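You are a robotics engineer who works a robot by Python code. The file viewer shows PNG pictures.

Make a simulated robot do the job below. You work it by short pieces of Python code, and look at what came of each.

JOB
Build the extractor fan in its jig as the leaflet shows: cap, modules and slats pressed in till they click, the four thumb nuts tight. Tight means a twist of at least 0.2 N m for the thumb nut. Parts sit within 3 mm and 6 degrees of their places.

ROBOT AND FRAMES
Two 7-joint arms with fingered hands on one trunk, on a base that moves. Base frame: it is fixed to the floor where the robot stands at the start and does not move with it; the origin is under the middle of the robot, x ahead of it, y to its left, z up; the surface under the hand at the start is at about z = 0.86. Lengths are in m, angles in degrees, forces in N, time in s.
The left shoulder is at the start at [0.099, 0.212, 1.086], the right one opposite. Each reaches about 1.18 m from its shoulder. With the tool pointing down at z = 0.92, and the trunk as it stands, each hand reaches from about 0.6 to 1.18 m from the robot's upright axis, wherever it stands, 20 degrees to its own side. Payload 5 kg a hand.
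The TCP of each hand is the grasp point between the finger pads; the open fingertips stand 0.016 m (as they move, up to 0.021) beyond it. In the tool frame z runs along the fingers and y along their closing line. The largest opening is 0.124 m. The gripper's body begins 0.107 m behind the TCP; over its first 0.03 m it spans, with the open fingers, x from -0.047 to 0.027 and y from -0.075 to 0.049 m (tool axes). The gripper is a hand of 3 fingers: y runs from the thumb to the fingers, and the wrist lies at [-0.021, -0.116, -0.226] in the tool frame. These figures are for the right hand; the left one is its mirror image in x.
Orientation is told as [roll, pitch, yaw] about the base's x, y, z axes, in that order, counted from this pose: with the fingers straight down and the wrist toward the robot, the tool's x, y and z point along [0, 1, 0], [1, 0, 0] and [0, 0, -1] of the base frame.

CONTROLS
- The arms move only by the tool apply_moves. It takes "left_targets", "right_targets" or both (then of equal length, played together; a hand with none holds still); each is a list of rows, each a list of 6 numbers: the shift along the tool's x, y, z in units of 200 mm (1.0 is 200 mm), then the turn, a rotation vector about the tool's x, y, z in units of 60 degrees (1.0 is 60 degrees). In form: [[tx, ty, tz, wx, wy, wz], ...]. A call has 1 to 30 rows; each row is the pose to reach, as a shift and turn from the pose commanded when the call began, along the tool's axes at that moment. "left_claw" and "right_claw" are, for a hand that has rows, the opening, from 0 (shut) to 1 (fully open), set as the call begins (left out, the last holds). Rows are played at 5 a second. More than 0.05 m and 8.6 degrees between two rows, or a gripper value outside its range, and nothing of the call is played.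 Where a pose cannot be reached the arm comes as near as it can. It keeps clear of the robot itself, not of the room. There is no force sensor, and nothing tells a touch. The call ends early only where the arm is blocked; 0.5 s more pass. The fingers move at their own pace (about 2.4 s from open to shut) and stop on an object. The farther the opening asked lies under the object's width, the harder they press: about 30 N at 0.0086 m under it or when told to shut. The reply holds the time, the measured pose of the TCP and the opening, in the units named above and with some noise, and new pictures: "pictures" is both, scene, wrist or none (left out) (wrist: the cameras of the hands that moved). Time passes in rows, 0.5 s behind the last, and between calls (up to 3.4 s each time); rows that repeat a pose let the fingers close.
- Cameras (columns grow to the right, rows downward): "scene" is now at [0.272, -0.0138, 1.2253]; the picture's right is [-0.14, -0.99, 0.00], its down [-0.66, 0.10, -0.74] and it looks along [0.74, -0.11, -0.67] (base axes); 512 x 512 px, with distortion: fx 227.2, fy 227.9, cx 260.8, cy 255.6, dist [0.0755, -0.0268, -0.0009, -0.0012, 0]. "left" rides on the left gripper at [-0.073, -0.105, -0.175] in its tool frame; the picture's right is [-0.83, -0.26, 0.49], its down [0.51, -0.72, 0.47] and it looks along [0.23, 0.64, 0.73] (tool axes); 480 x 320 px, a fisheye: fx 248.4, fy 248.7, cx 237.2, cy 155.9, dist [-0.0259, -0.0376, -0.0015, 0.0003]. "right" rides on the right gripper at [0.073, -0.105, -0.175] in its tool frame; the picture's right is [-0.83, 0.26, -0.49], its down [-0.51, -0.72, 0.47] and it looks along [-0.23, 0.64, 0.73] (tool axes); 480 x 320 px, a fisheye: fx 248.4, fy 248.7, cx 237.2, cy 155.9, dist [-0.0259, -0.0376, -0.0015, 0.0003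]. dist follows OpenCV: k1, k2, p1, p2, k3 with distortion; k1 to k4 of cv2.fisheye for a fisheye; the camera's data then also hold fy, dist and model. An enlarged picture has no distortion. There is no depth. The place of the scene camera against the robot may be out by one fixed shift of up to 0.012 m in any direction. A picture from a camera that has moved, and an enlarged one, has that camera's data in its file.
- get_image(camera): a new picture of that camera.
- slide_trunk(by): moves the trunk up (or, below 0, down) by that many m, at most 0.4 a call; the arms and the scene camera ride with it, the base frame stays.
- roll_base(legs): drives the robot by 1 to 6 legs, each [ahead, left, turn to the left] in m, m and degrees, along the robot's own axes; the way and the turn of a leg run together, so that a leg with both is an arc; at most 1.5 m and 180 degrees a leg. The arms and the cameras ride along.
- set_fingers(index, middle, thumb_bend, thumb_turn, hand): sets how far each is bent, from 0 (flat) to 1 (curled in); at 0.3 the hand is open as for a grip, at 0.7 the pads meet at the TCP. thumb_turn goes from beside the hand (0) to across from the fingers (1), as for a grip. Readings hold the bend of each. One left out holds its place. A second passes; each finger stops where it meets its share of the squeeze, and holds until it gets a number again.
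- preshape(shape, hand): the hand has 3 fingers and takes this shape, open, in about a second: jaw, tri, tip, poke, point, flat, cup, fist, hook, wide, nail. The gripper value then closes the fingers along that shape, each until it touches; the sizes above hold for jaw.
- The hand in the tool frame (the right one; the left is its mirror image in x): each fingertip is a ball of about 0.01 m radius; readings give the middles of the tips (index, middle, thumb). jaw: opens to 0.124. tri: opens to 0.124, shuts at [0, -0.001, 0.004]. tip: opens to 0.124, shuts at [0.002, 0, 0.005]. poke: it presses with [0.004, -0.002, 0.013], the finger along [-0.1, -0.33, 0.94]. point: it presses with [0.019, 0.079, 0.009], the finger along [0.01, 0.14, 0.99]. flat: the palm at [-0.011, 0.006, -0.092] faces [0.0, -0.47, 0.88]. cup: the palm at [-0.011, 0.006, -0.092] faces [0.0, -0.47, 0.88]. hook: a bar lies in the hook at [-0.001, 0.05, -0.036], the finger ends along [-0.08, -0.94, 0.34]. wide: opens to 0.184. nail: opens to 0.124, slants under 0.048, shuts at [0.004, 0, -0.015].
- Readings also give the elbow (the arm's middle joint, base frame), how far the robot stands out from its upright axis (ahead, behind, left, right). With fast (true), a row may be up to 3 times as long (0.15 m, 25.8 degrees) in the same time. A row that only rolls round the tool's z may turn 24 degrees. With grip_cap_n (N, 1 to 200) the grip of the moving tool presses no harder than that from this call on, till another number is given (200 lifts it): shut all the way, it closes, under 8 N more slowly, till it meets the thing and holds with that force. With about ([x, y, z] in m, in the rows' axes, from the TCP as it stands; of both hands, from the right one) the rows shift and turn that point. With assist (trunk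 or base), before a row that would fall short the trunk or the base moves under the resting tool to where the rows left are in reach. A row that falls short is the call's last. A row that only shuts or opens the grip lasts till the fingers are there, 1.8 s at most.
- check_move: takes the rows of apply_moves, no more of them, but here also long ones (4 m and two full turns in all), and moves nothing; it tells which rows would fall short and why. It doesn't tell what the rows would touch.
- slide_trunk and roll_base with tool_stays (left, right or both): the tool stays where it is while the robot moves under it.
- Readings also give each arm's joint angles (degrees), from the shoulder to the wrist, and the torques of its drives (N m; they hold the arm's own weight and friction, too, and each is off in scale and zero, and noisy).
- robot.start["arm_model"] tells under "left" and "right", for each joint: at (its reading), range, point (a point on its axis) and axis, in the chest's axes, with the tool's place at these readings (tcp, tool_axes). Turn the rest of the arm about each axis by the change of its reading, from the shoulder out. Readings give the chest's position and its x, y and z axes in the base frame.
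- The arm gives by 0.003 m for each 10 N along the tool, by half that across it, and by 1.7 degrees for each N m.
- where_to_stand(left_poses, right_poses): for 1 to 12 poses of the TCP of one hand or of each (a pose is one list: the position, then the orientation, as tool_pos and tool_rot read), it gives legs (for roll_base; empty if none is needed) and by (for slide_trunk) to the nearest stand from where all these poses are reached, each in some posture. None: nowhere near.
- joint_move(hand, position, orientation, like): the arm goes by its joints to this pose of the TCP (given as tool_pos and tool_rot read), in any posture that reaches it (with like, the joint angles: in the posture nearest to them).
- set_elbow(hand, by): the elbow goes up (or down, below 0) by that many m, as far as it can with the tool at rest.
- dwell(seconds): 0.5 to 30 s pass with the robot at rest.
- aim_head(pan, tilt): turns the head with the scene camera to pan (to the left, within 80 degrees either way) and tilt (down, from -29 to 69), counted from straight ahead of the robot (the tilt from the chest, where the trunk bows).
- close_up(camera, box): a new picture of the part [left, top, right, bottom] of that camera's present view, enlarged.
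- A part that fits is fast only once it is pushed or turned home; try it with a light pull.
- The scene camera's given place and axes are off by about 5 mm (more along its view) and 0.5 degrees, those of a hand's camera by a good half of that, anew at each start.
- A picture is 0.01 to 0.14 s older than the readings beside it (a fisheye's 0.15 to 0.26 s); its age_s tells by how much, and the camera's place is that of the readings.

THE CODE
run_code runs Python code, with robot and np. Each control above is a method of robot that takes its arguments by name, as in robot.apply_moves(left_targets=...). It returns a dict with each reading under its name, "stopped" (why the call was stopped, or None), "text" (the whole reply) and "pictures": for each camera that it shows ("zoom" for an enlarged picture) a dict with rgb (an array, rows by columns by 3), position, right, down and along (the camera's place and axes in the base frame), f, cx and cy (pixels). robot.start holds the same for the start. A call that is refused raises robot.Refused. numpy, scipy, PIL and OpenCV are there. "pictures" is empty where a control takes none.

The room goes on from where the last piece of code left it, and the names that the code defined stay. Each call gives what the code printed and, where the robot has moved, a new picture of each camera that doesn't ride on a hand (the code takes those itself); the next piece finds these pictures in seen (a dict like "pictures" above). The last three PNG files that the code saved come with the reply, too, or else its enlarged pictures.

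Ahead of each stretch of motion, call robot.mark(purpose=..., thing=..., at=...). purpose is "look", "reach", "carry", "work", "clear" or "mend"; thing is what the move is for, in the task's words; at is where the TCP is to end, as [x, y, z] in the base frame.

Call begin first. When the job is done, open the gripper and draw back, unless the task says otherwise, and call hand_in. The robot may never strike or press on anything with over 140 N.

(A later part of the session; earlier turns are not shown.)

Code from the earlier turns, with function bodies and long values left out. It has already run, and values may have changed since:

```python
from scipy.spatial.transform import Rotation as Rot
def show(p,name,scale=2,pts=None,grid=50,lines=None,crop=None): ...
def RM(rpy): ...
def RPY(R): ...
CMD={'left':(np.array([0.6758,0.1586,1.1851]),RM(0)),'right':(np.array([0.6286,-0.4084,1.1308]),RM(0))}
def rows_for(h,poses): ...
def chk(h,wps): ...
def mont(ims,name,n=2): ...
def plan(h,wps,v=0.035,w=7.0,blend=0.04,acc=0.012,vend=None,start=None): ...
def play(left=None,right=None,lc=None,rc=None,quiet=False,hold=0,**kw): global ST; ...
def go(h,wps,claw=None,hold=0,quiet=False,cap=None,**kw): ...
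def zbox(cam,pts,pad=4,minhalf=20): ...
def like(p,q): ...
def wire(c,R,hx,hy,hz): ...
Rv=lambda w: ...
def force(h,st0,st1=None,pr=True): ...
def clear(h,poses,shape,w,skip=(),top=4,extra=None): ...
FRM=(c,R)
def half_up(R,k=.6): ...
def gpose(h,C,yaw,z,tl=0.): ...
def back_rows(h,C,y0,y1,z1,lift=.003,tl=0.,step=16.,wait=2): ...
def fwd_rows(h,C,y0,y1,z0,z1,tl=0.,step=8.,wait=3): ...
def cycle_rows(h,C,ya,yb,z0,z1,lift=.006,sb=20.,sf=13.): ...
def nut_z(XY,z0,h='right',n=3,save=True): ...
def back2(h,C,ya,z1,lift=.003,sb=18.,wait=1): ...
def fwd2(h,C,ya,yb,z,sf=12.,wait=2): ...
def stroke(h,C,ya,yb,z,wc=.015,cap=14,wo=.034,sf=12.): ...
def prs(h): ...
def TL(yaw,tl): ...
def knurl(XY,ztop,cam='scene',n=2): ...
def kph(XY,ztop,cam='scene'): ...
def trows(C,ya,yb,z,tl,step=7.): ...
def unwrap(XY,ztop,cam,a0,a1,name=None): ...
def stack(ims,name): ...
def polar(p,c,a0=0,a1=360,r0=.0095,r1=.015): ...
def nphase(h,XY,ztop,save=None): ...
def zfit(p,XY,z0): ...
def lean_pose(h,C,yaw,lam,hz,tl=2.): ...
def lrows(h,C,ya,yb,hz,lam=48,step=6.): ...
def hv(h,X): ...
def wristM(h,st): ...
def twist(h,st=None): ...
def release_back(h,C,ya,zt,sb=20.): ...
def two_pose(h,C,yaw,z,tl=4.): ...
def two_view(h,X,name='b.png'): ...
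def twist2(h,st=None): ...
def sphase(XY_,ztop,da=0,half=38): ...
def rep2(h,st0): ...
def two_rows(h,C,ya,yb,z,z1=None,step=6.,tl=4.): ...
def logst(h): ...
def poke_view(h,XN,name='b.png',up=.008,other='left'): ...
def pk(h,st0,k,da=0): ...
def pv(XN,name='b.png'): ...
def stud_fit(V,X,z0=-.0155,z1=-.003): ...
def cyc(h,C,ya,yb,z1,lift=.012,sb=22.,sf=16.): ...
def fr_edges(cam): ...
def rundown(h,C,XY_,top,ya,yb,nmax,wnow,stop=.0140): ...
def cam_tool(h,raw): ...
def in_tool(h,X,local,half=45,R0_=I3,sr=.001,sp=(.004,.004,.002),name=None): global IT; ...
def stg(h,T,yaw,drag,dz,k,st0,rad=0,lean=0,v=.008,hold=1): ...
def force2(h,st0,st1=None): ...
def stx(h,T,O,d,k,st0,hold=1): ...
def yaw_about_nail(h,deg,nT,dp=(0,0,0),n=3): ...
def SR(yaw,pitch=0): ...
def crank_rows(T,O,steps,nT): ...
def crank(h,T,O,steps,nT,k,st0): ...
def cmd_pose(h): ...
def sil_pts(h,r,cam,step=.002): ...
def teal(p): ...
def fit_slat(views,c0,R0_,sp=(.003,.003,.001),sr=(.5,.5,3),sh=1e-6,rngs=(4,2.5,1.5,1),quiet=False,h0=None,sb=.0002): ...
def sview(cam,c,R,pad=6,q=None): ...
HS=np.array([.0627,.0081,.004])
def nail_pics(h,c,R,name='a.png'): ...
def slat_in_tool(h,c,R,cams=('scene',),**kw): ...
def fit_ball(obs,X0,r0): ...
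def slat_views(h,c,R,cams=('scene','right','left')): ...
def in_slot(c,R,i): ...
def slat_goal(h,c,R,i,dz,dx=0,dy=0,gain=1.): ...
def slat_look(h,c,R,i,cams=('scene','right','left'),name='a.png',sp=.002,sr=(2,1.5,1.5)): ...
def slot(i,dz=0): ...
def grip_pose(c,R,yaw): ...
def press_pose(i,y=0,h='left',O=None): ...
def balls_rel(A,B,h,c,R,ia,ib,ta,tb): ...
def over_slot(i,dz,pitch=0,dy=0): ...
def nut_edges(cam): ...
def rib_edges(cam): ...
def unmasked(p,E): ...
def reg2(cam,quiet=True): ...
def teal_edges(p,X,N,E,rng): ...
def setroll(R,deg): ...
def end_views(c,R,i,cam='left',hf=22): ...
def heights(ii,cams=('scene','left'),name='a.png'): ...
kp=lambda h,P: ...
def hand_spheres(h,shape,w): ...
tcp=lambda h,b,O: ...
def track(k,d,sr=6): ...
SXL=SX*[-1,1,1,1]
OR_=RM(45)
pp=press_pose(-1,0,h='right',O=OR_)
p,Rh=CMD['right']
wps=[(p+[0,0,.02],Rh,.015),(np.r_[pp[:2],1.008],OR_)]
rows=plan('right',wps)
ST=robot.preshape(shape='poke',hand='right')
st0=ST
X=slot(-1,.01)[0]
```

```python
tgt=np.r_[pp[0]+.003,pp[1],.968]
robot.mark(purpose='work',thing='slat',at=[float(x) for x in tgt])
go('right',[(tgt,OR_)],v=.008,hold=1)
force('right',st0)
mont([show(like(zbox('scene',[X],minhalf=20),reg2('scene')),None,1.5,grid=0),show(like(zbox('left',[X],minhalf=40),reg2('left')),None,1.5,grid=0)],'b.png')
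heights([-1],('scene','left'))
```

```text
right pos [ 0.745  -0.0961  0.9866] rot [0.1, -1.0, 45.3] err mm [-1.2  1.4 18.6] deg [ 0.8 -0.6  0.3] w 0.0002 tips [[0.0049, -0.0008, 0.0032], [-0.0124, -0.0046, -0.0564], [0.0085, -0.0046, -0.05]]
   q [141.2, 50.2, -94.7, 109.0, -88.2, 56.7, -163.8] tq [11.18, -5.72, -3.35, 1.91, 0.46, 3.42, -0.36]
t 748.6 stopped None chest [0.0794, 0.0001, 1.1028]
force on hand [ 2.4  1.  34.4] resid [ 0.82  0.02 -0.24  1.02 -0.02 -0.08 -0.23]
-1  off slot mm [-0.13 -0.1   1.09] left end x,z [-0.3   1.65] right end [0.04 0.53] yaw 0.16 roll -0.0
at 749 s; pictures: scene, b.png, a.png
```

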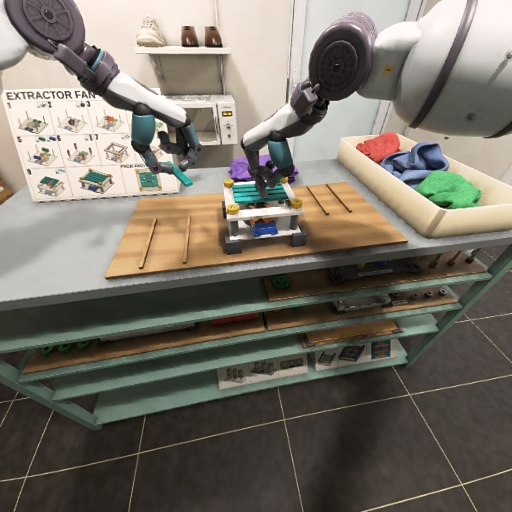

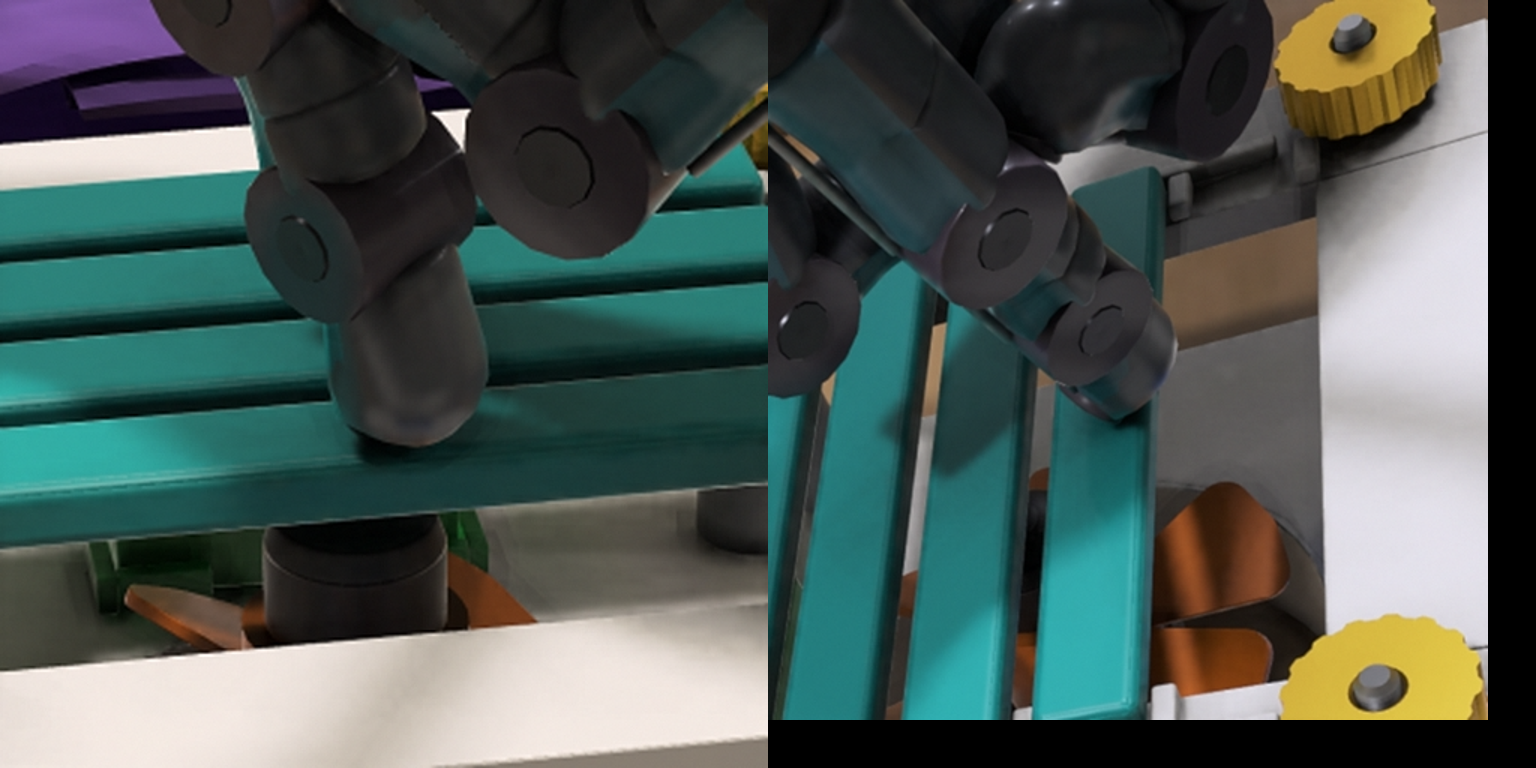

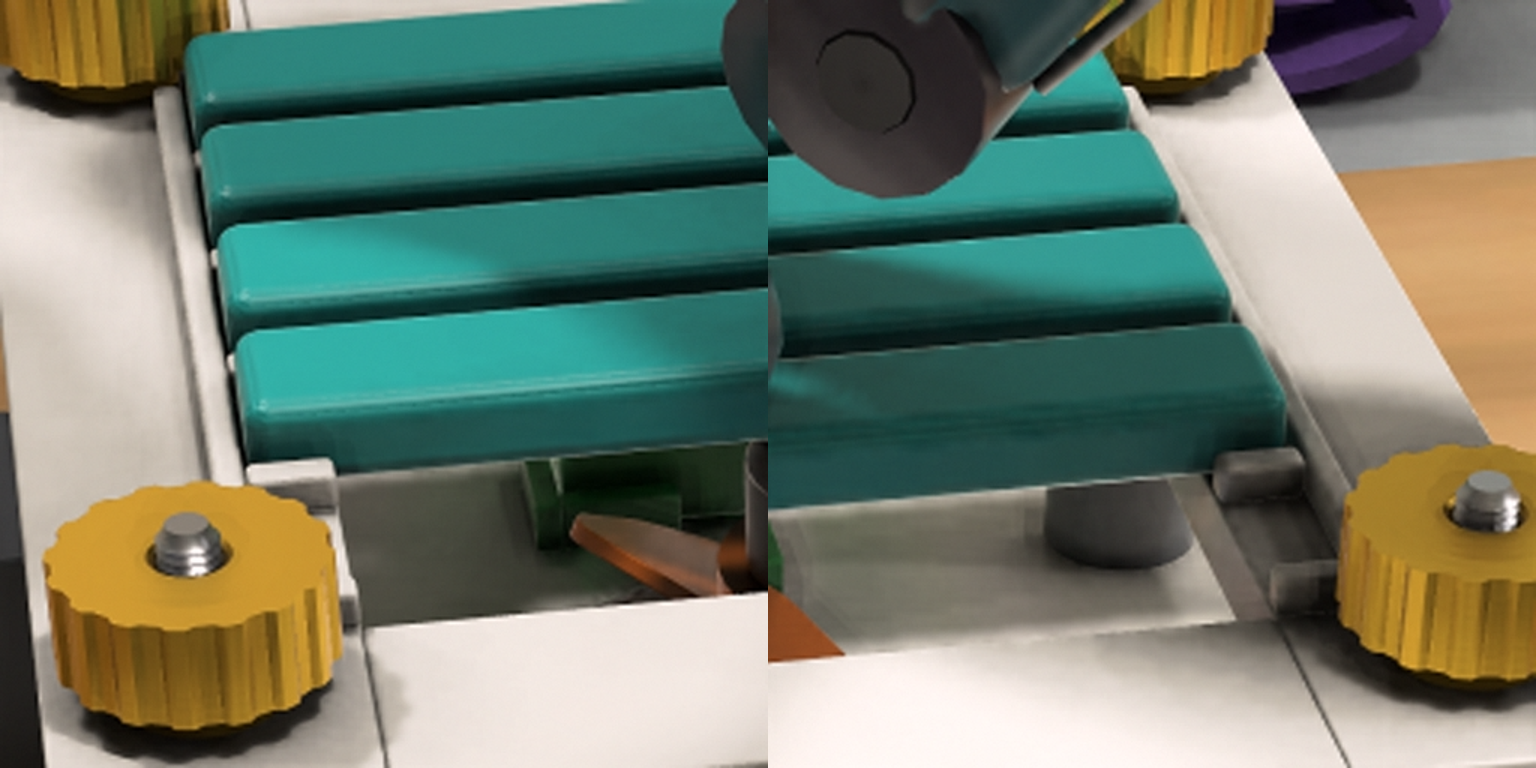

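```python
pL,RL=CMD['left']
a=np.array([.999,.046,0]); a/=np.linalg.norm(a); u=np.array([0,0,-1.]); Rt=np.c_[a,np.cross(u,a),u]
c5=pL+RL@np.array([-.004,-.0015,-.0035]); R5=RL@Rt
c5,R5,posL,RhL=slat_in_tool('left',c5,R5,cams=('scene',),sp=(.003,.003,.003),sr=(4,3,3))
ct=RhL.T@(c5-posL); Rt=RhL.T@R5
print('cmd vs cam',(posL-pL).round(4),Rot.from_matrix(RhL@RL.T).as_rotvec(degrees=True).round(2))
ims=[show(zbox(cm,np.vstack(wire(c5,R5,*HS)),pad=6),None,1.5,lines=wire(c5,R5,*HS)[:2],grid=0) for cm in('left','scene')]
mont(ims,'a.png')
```

```text
slat [0.7787 0.0886 1.0261] roll,pitch,yaw [-1.07 -1.49 27.23] size [125.4  16.2   8. ] bias [ 0.15 -0.33] n [(82, 17, 0.09), (86, 27, 0.05)] sd [0.16 0.11 0.14] [1.83 0.15 0.12]
  in tool mm [-5.4 -2.7 -2.4] long axis [ 0.998  0.049 -0.029] up [-0.028 -0.011 -1.   ]
cmd vs cam [-0.0052 -0.0011  0.0037] [-0.53 -0.08 -0.  ]
at 749 s; pictures: a.png
```

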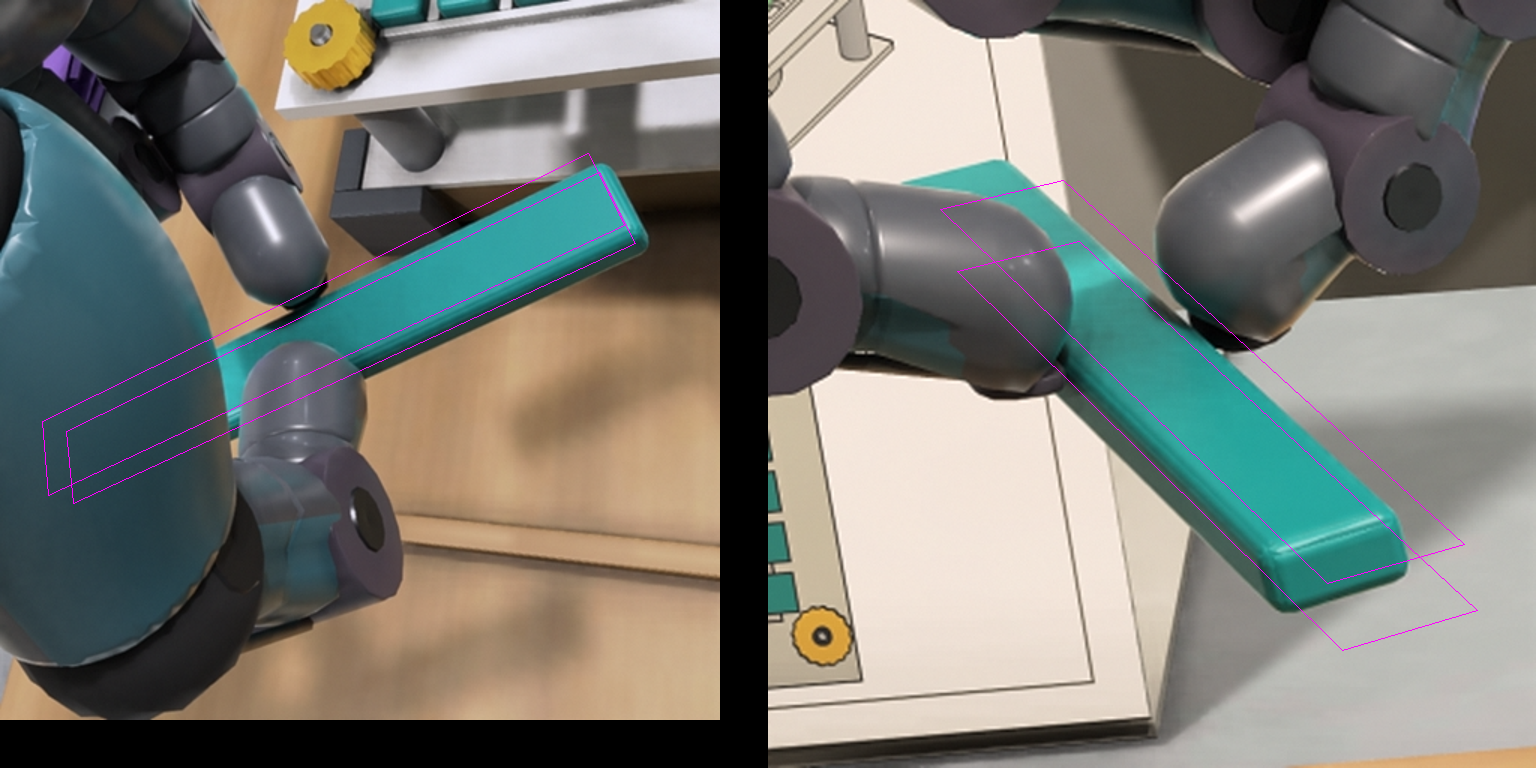

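```python
ct=np.array([-.005,-.0022,-.0028])
def left_over(dz,dx=0,pitch=-4):
    c0,R0_=slot(-2,dz); c0=c0+FRM[1]@np.array([dx,0,0])
    Rh=RM(0); a=Rh@Rt[:,0]; b=FRM[1][:,1]; Rh=Rv(np.cross(a,b))@Rh; Rh=Rv(b*np.radians(pitch))@Rh
    return c0-Rh@ct+[.0013,0,0],Rh
gL=left_over(.036,.003); print(gL[0],RPY(gL[1]), slot(-2)[0])
RSB=(np.array([.83,-.27,1.015]),RM(45))
p,Rh=CMD['right']
wr=[(np.r_[p[:2]-[.002,0],1.0],Rh,.02),(np.r_[p[0],p[1]-.01,1.03],Rh),RSB]
rr=plan('right',wr)
wl=[(np.r_[gL[0][:2]+[0,.01],1.025],gL[1]),(gL[0],gL[1],.01)]
rl=[CMD['left']]*5+plan('left',wl,v=.025,w=6)
N=max(len(rl),len(rr)); rr+= [rr[-1]]*(N-len(rr)); rl+=[rl[-1]]*(N-len(rl)); print(N)
print([round(min(np.linalg.norm(a-b) for a in kp('right',r_)+[r_[0]] for b in kp('left',l_)+[l_[0]]),3) for r_,l_ in zip(rr,rl)])
print(robot.check_move(left_targets=rows_for('left',rl),right_targets=rows_for('right',rr))['text'])
print(clear('left',rl,'nail',.0075,extra=SXL))
print(clear('left',[left_over(.002)],'nail',.0075,top=6))
print(chk('left',[gL,left_over(.002)]))
print({k:v for k,v in ST.items() if 'elbow' in k})
```

```text
[ 0.7297 -0.0866  1.0017] [-1.9165 -3.9715  4.2967] [ 0.7234 -0.0918  0.9685]
20
[np.float64(0.197), np.float64(0.195), np.float64(0.199), np.float64(0.222), np.float64(0.249), np.float64(0.271), np.float64(0.287), np.float64(0.301), np.float64(0.307), np.float64(0.303), np.float64(0.289), np.float64(0.277), np.float64(0.257), np.float64(0.233), np.float64(0.209), np.float64(0.187), np.float64(0.169), np.float64(0.163), np.float64(0.16), np.float64(0.158)]
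right hand would fall short: row 6, 7, 8, 9, 10, 11, 12, 13, 14, 15, 16, 17, 18, 19, 20 (row 6: joint 7 at its end (1 is at the shoulder); short by 0.034 m and 0.0 degrees; another posture of the arm reaches the last pose; with assist the robot looks for a place from which the rows are in reach)
left fingertips at the last pose, as now bent (base frame): [[0.742, -0.092, 1.019], [0.72, -0.072, 1.073], [0.711, -0.091, 1.019]]
right fingertips at the last pose, as now bent (base frame): [[0.825, -0.267, 1.012], [0.836, -0.281, 1.071], [0.82, -0.267, 1.065]]
nutFL 19.8 (row 19, [ 0.053  0.    -0.004]); slat-1 21.7 (row 19, [ 0.053  0.    -0.004]); studFL 23.3 (row 19, [ 0.053  0.    -0.004]); ribs1 25.9 (row 19, [ 0.053  0.    -0.004])
slat-1 -1.4 (row 0, [-0.005  0.014 -0.014]); slat0 1.2 (row 0, [-0.006  0.03  -0.015]); frameF 2.7 (row 0, [ 0.005 -0.039 -0.016]); slat1 10.7 (row 0, [-0.006  0.037 -0.016]); cap 23.6 (row 0, [-0.006  0.03  -0.015]); slat2 30.3 (row 0, [-0.006  0.037 -0.016])
every row is in reach
left fingertips at the last pose, as now bent (base frame): [[0.739, -0.092, 0.985], [0.717, -0.073, 1.039], [0.708, -0.091, 0.985]]
{'left_elbow': [0.4567, 0.5235, 1.1609], 'right_elbow': [0.4228, -0.5533, 1.1735]}
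at 749 s; pictures: scene
```

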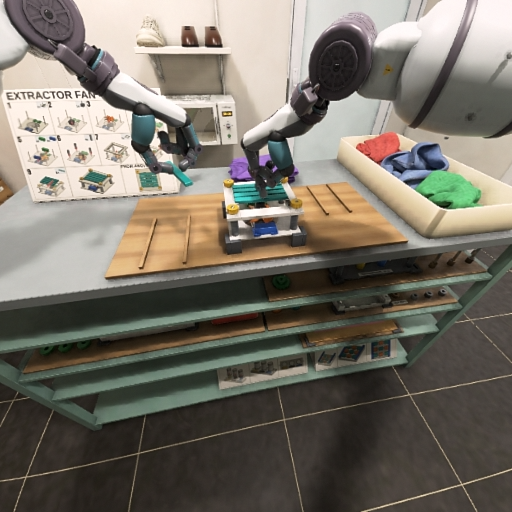

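```python
camp=np.array([.073,-.105,-.175]); cr=np.array([-.83,.26,-.49]); cd=np.array([-.51,-.72,.47]); ca=np.array([-.23,.64,.73])
def px(P,X):
    d=P[1].T@(X-P[0])-camp; r=np.linalg.norm(d); d/=r; th=np.arccos(d@ca); v=np.array([d@cr,d@cd]); v/=np.linalg.norm(v)
    return (np.array([237,156])+248*th*(1-.026*th**2-.037*th**4)*v).round(0),round(r,3)
for pos,o in [((.83,-.24,1.015),(12,0,30)),((.83,-.25,1.015),(15,0,25)),((.82,-.24,1.015),(15,0,20)),((.83,-.25,1.015),(10,0,35))]:
    P=(np.array(pos),RM(o))
    wr=[(np.r_[p[:2]-[.002,0],1.0],Rh,.02),(np.r_[p[0]+.005,p[1]-.02,1.03],RM((2,0,41))),P]
    rr=plan('right',wr)
    print(pos,o,[px(P,slot(-2)[0]+[0,s*.06,0]) for s in(1,-1)],(P[0]+P[1]@camp).round(3),round(min(np.linalg.norm(a-b) for a in kp('right',P)+[P[0]] for b in kp('left',gL)+[gL[0]]),3))
    print(robot.check_move(right_targets=rows_for('right',rr))['text'][:160])
```

```text
(0.83, -0.24, 1.015) (12, 0, 30) [(array([ 56., 130.]), np.float64(0.328)), (array([ 91., 210.]), np.float64(0.258))] [ 0.722 -0.262  1.201] 0.148
every row is in reach
right fingertips at the last pose, as now bent (base frame): [[0.826, -0.235, 1.013], [0.838, -0.262, 1.067], [0.826, -0.244, 1.066]]
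(0.83, -0.25, 1.015) (15, 0, 25) [(array([ 48., 143.]), np.float64(0.335)), (array([ 88., 217.]), np.float64(0.263))] [ 0.724 -0.272  1.203] 0.157
every row is in reach
right fingertips at the last pose, as now bent (base frame): [[0.826, -0.245, 1.013], [0.838, -0.275, 1.066], [0.827, -0.256, 1.065]]
(0.82, -0.24, 1.015) (15, 0, 20) [(array([ 48., 156.]), np.float64(0.322)), (array([ 99., 230.]), np.float64(0.255))] [ 0.713 -0.252  1.203] 0.136
every row is in reach
right fingertips at the last pose, as now bent (base frame): [[0.817, -0.235, 1.013], [0.825, -0.266, 1.066], [0.817, -0.246, 1.065]]
(0.83, -0.25, 1.015) (10, 0, 35) [(array([ 63., 110.]), np.float64(0.337)), (array([ 88., 188.]), np.float64(0.263))] [ 0.72  -0.276  1.2  ] 0.157
right hand would fall short: row 7, 8, 9 (row 7: joint 7 at its end (1 is at the shoulder); short by 0.005 m and 0.0 degrees; another posture of the arm reaches
at 749 s; pictures: scene
```

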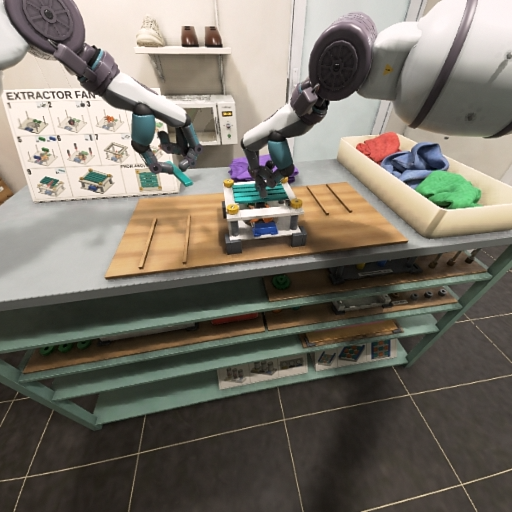

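```python
RSB=(np.array([.83,-.25,1.015]),RM((15,0,26)))
p,Rh=CMD['right']
wr=[(np.r_[p[:2]-[.002,0],1.0],Rh,.02),(np.r_[p[0]+.005,p[1]-.02,1.03],RM((2,0,41))),RSB]
rr=plan('right',wr)
rl=[CMD['left']]*3+plan('left',wl,v=.025,w=6)
N=max(len(rl),len(rr)); rr+= [rr[-1]]*(N-len(rr)); rl+=[rl[-1]]*(N-len(rl))
dm=min(min(np.linalg.norm(a-b) for a in kp('right',r_)+[r_[0]] for b in kp('left',l_)+[l_[0]]) for r_,l_ in zip(rr,rl)); print(N,dm)
t=robot.check_move(left_targets=rows_for('left',rl),right_targets=rows_for('right',rr))['text']; print(t[:100])
assert dm>.15 and t.startswith('every')
robot.mark(purpose='carry',thing='slat',at=[float(x) for x in gL[0]])
play(left=rl,right=rr,hold=1)
st0=ST
pL,RL=CMD['left']; c=pL+RL@ct-[.0013,0,0]; R=RL@Rt
c,R=slat_look('left',c,R,-2,sp=.003,sr=(2,2,2))
```

```text
18 0.15864263435837628
every row is in reach
left fingertips at the last pose, as now bent (base frame): [[0.742, -0.092, 1
left pos [ 0.7297 -0.0864  1.0044] rot [-2.2, -3.7, 4.4] err mm [-0.   0.2  2.7] deg [-0.3  0.2  0.1] w 0.0075 tips [[-0.0059, 0.0137, -0.0138], [0.0128, -0.0039, -0.0698], [-0.0029, -0.0179, -0.0159]]
   q [147.5, 23.2, -97.4, 110.1, 68.0, -83.5, 94.1] tq [38.25, 2.76, 14.0, -4.58, -1.22, -0.06, 0.6]
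right pos [ 0.8296 -0.2492  1.0162] rot [15.0, 0.1, 26.2] err mm [-0.4  0.8  1.2] deg [-0.   0.1  0.2] w 0.0002 tips [[0.0047, 0.0014, 0.0043], [-0.0124, -0.0046, -0.0564], [0.0083, -0.0046, -0.0502]]
   q [139.7, 56.8, -92.6, 91.1, -74.7, 60.0, -167.7] tq [34.48, -5.72, 17.35, -2.21, 0.57, -1.15, 0.25]
t 752.6 stopped None chest [0.0832, -0.0, 1.1014]
slat [ 0.7249 -0.0926  1.0049] roll,pitch,yaw [-5.48  2.67 91.87] size [125.4  16.2   8. ] bias [-0.03  0.26  0.  ] n [(33, 17, 0.09), (82, 10, 0.16), (0, 0, 0)] sd [0.1  0.24 0.27] [1.58 0.28 0.15]
  off slot mm [ 1.49 -0.97 36.41] left end x,z [ 1.11 33.72] right end [ 1.86 39.1 ] yaw 0.36 roll -5.5
at 753 s; pictures: scene, a.png
```

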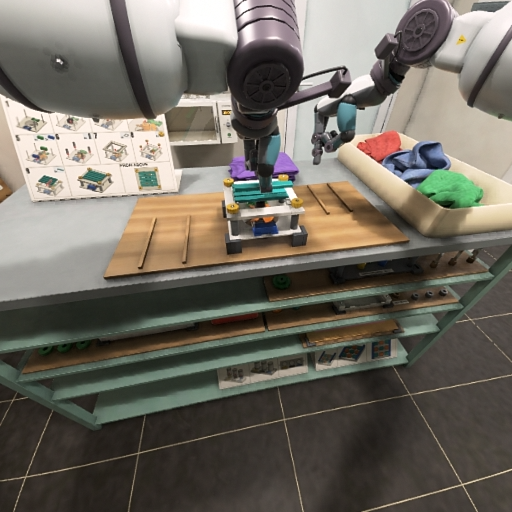

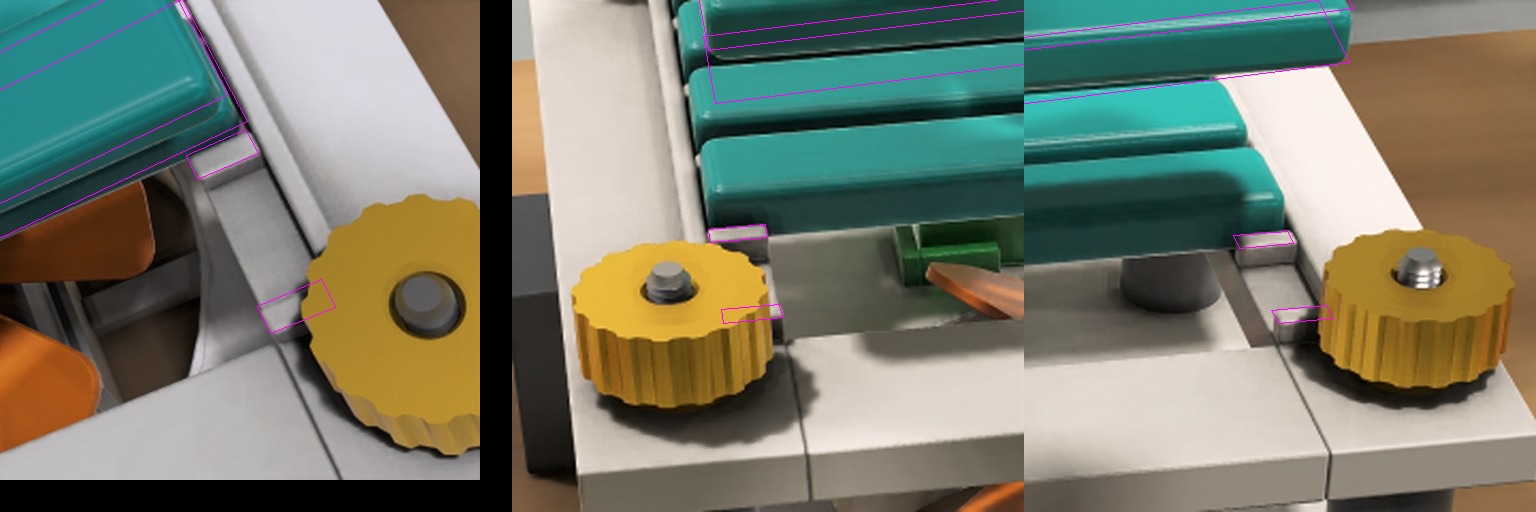

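```python
pm=np.array(ST['left_tool_pos']); Rm=RM(ST['left_tool_rot'])
c=pm+Rm@ct-[.0013,0,0]; R=Rm@Rt; in_slot(c,R,-2)
V=slat_views('left',c,R)
mont([show(v,None,1.3,lines=wire(c,R,*HS)[:2],grid=0) for v in V],'a.png')
```

```text
  off slot mm [ 3.01  0.18 38.71] left end x,z [ 2.92 38.41] right end [ 3.09 39.01] yaw 0.08 roll -4.3
at 753 s; pictures: a.png
```

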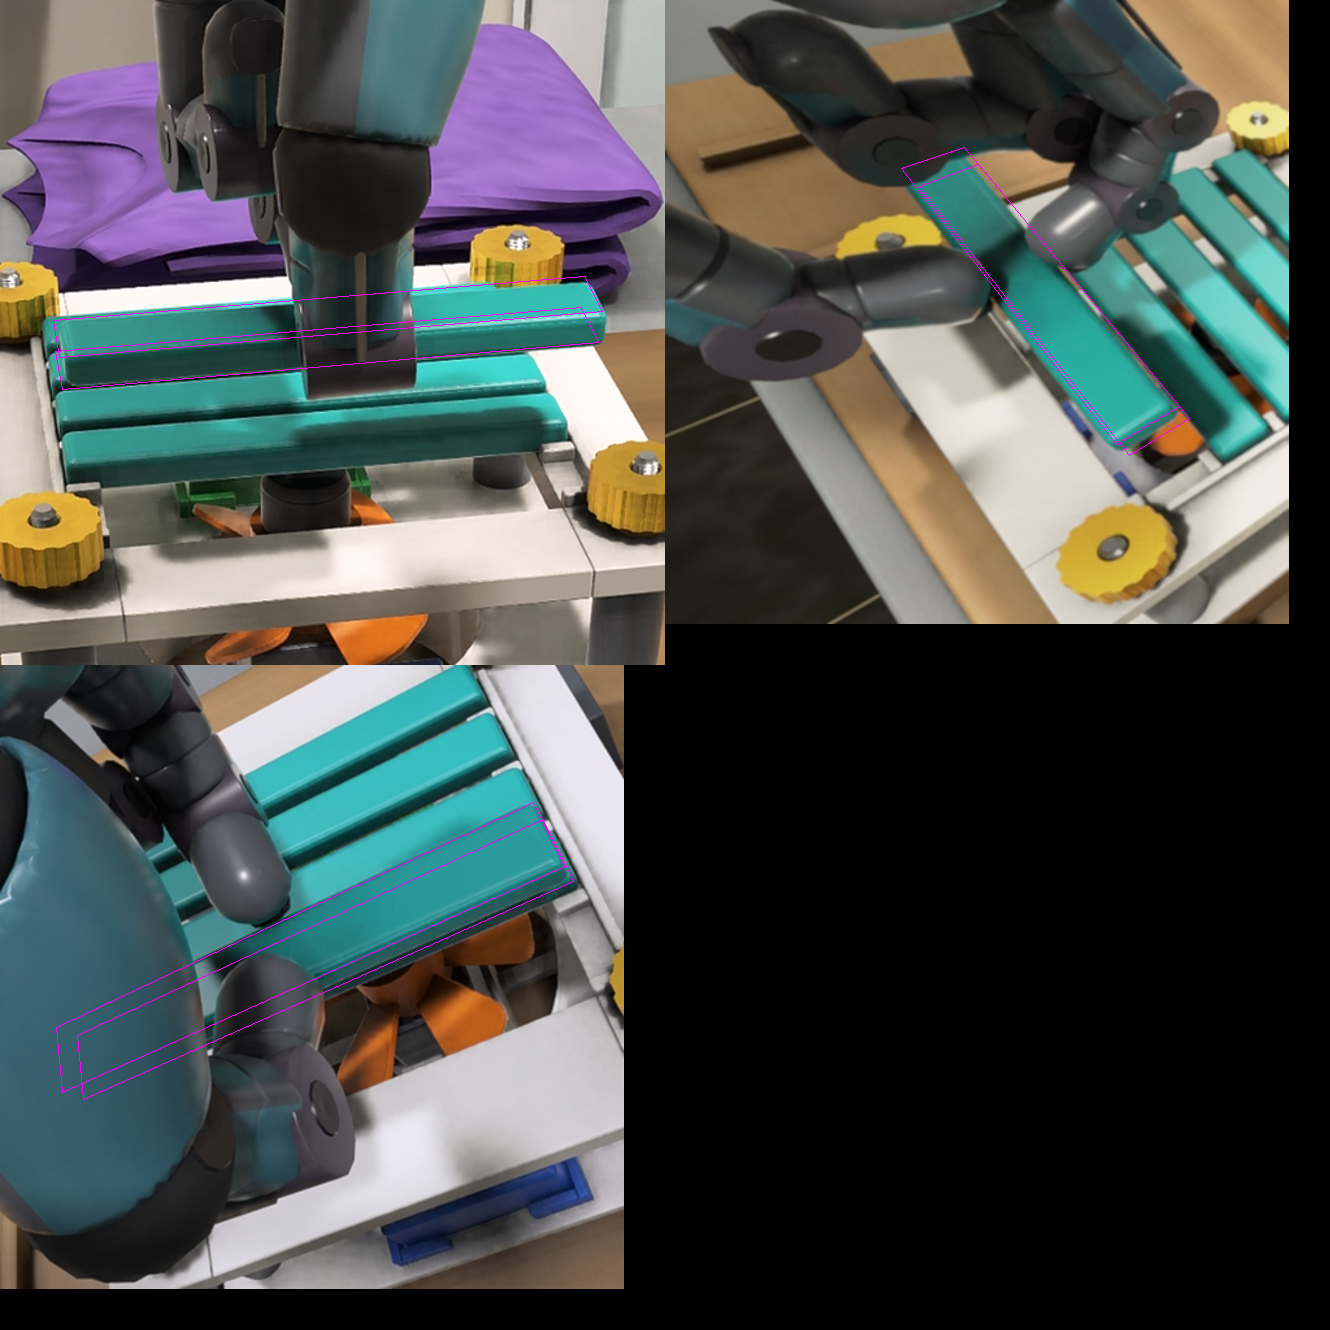

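```python
c,R=fit_slat(V,c,R,sp=(.002,.002,.002),sr=(1,.2,.5),rngs=(2.5,1.5,1)); in_slot(c,R,-2)
mont([show(v,None,1.3,lines=wire(c,R,*HS)[:2],grid=0) for v in V],'a.png')
```

```text
slat [ 0.7248 -0.0925  1.0072] roll,pitch,yaw [-4.48  0.36 91.83] size [125.4  16.2   8. ] bias [0.02 0.17 0.  ] n [(34, 17, 0.04), (80, 7, 0.12), (0, 0, 0)] sd [0.09 0.2  0.22] [0.91 0.17 0.12]
  off slot mm [ 1.42 -0.86 38.72] left end x,z [ 1.08 38.4 ] right end [ 1.75 39.03] yaw 0.33 roll -4.5
at 753 s; pictures: a.png
```

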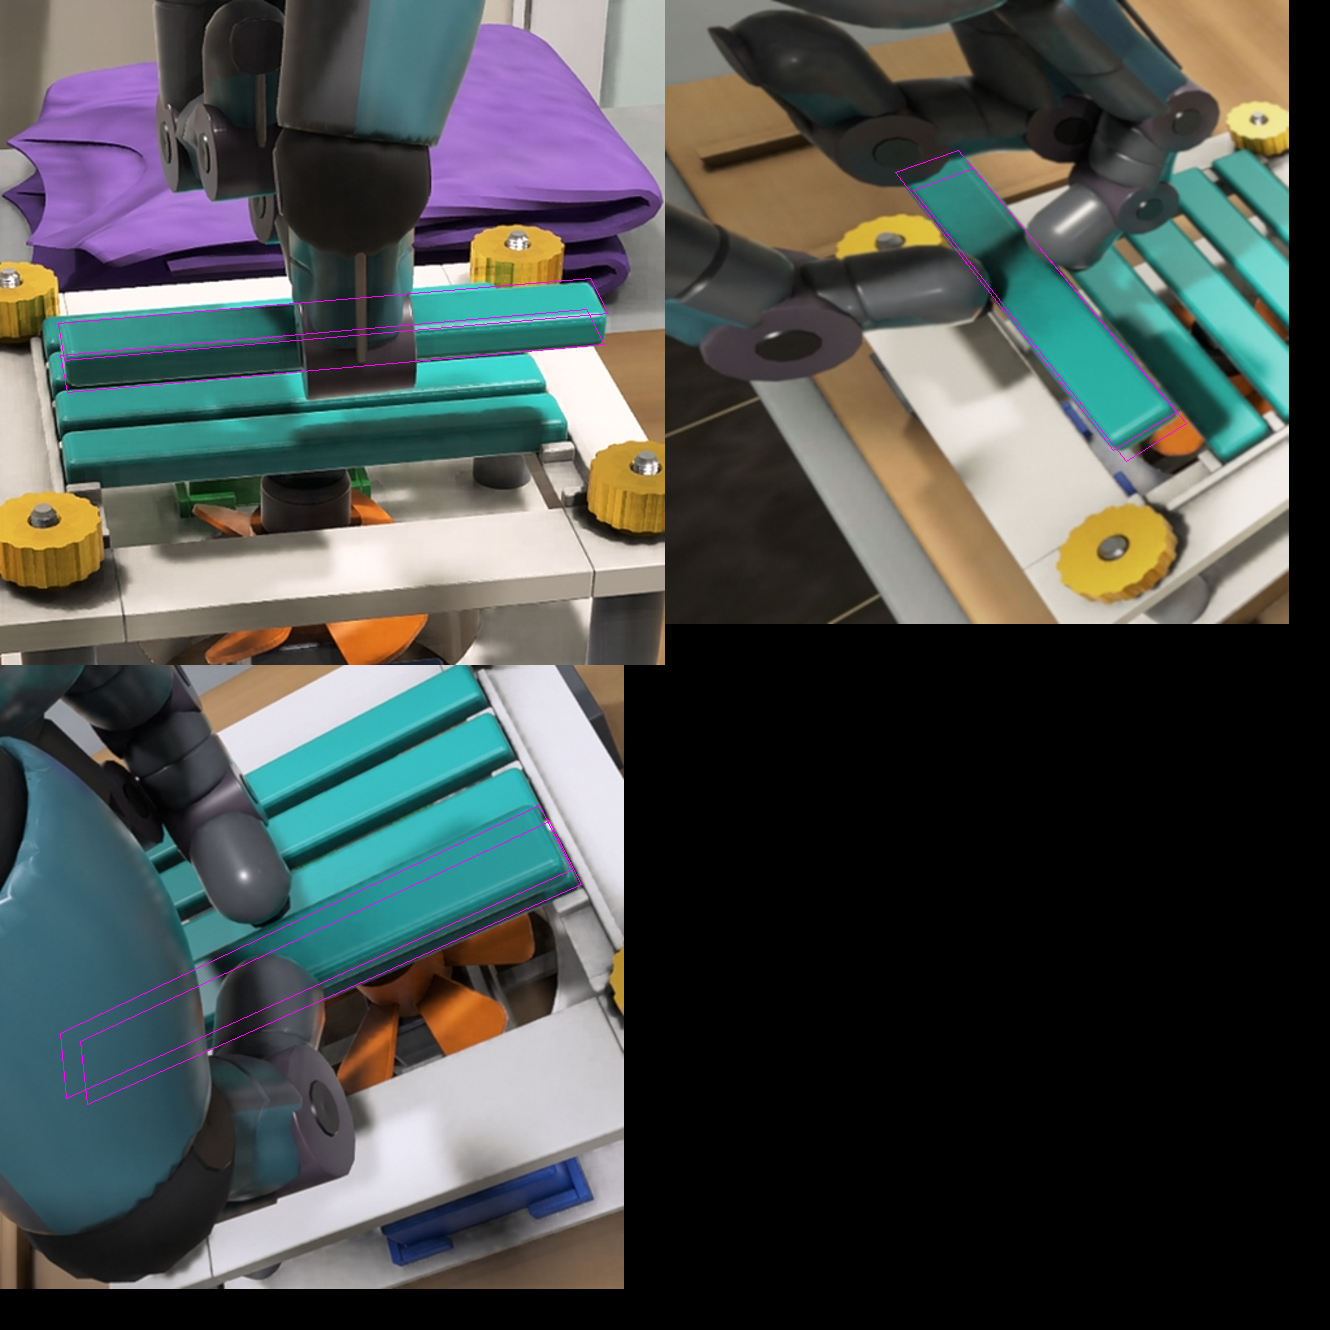

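```python
g,(c,R)=slat_goal('left',c,R,-2,.011,dx=.002,dy=-.0002,gain=.8)
print(g[0],RPY(g[1]))
robot.mark(purpose='carry',thing='slat',at=[float(x) for x in g[0]])
go('left',[g],v=.008,hold=2)
c=c+[0,0,np.array(ST['left_tool_pos'])[2]-g[0][2]-.0027]
c,R=slat_look('left',c,R,-2,sp=.002,sr=(1,.7,1))
end_views(c,R,-2,'right')
```

```text
[ 0.7302 -0.0861  0.974 ] [-1.6734 -3.983   4.0196]
left pos [ 0.7284 -0.0865  0.9777] rot [-1.7, -3.9, 4.3] err mm [-1.8 -0.4  3.7] deg [-0.   0.1  0.3] w 0.0075 tips [[-0.0059, 0.0137, -0.0138], [0.0128, -0.0039, -0.0698], [-0.0029, -0.0179, -0.0159]]
   q [146.5, 22.9, -99.3, 111.0, 66.0, -82.7, 95.7] tq [37.39, 3.32, 13.56, -3.76, -1.25, -0.04, 0.64]
t 753.8 stopped None chest [0.082, 0.0013, 1.0997]
slat [ 0.7244 -0.092   0.9801] roll,pitch,yaw [-4.46 -0.22 91.8 ] size [125.4  16.2   8. ] bias [-0.2   0.11  0.02] n [(21, 17, 0.12), (110, 17, 0.08), (37, 9, 0.07)] sd [0.06 0.15 0.46] [0.93 0.47 0.1 ]
  off slot mm [ 0.97 -0.24 11.56] left end x,z [ 0.66 11.85] right end [ 1.28 11.26] yaw 0.30 roll -4.4
reg right [ 1.   0.9 -2. ] [0.09 0.03 0.6 ] 149 128
at 754 s; pictures: scene, a.png, b.png
```

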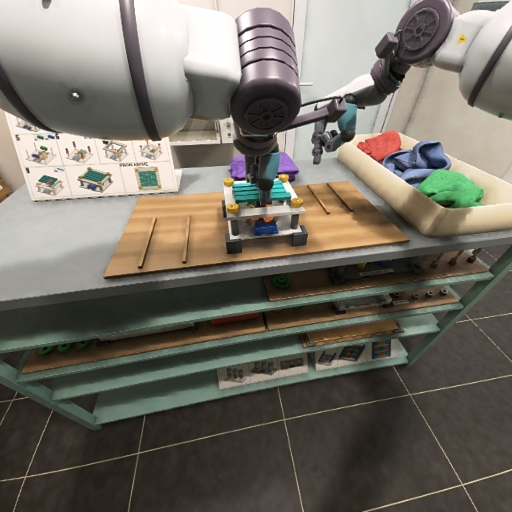

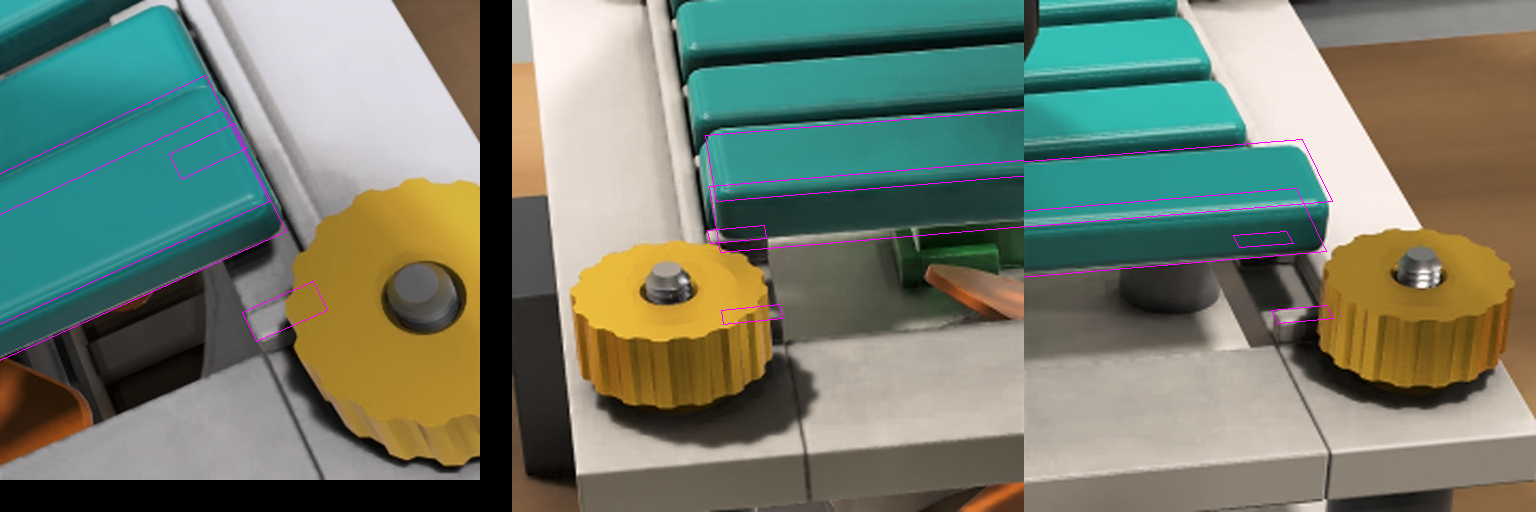

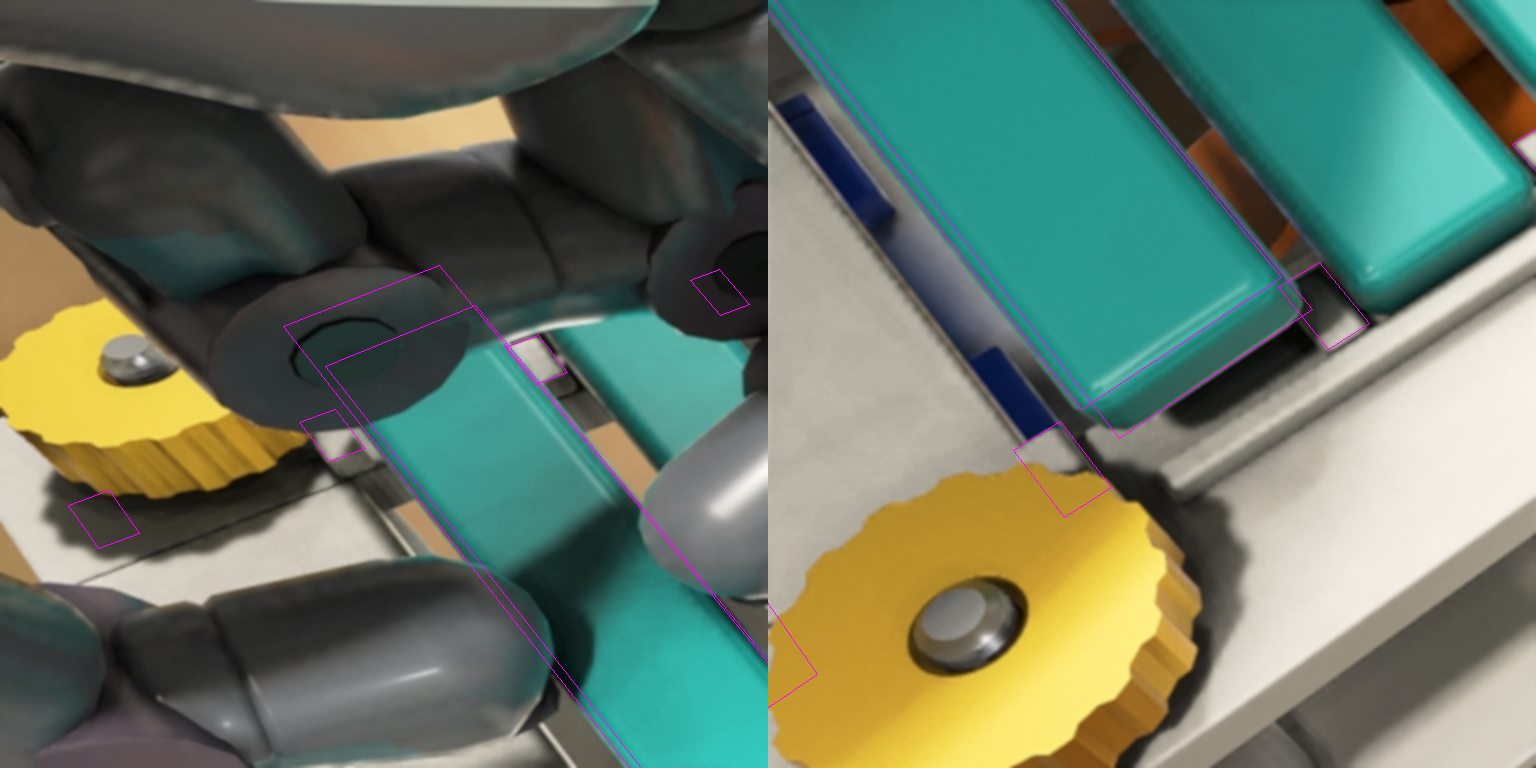

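```python
R2=Rv(np.radians([1.,0,0]))@R
c,R=slat_look('left',c+[0,0,.0008],R2,-2,sp=.002,sr=(1,1,1))
force('left',st0)
```

```text
slat [ 0.7243 -0.092   0.9806] roll,pitch,yaw [-4.49 -0.74 91.83] size [125.4  16.2   8. ] bias [-0.16  0.09  0.1 ] n [(21, 17, 0.09), (109, 17, 0.07), (37, 9, 0.09)] sd [0.07 0.14 0.5 ] [0.93 0.52 0.1 ]
  off slot mm [ 0.94 -0.29 12.06] left end x,z [ 0.61 12.88] right end [ 1.27 11.23] yaw 0.32 roll -4.5
force on hand [-0.4  0.1  0.9] resid [-0.34  0.59  0.    0.85 -0.06  0.01  0.04]
at 754 s; pictures: a.png
```

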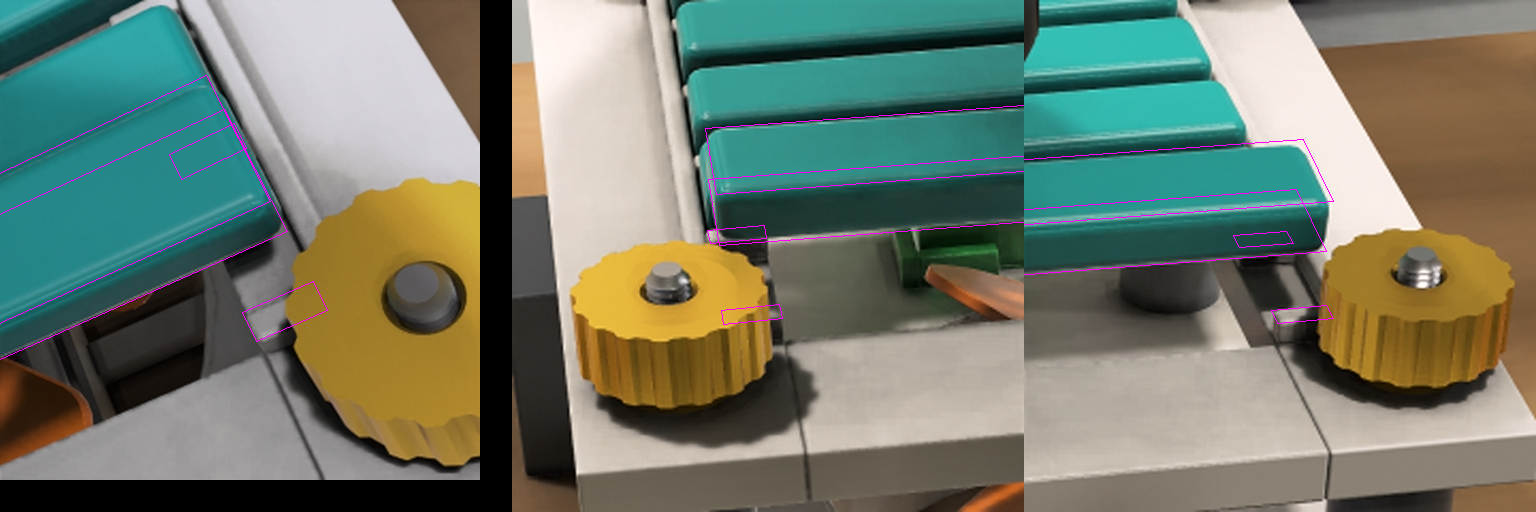

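```python
g,(c,R)=slat_goal('left',c,R,-2,.0063,dx=.0002,dy=0,gain=.8)
print(g[0],RPY(g[1]))
go('left',[g],v=.004,hold=2)
c,R=slat_look('left',c,R,-2,sp=.002,sr=(1,1,1))
end_views(c,R,-2,'right')
```

```text
[ 0.7296 -0.0859  0.9682] [-2.3181 -3.9563  3.8051]
left pos [ 0.7296 -0.0856  0.9709] rot [-2.2, -3.7, 4.2] err mm [-0.   0.3  2.7] deg [0.1 0.3 0.4] w 0.0074 tips [[-0.0059, 0.0137, -0.0138], [0.0128, -0.0039, -0.0698], [-0.0029, -0.0179, -0.0159]]
   q [145.8, 23.2, -99.4, 111.2, 65.3, -82.2, 96.1] tq [37.97, 3.14, 13.52, -3.63, -1.12, -0.19, 0.64]
t 754.7 stopped None chest [0.0819, 0.0011, 1.0997]
slat [ 0.7254 -0.0911  0.9738] roll,pitch,yaw [-4.16  1.54 91.7 ] size [125.4  16.2   8. ] bias [-0.21  0.06  0.15] n [(61, 17, 0.09), (100, 17, 0.07), (39, 11, 0.05)] sd [0.07 0.12 0.15] [0.92 0.17 0.1 ]
  off slot mm [2.03 0.6  5.3 ] left end x,z [1.83 3.78] right end [2.23 6.82] yaw 0.19 roll -4.1
reg right [ 1.   1.  -1.8] [0.08 0.01 0.6 ] 169 138
at 755 s; pictures: scene, a.png, b.png
```

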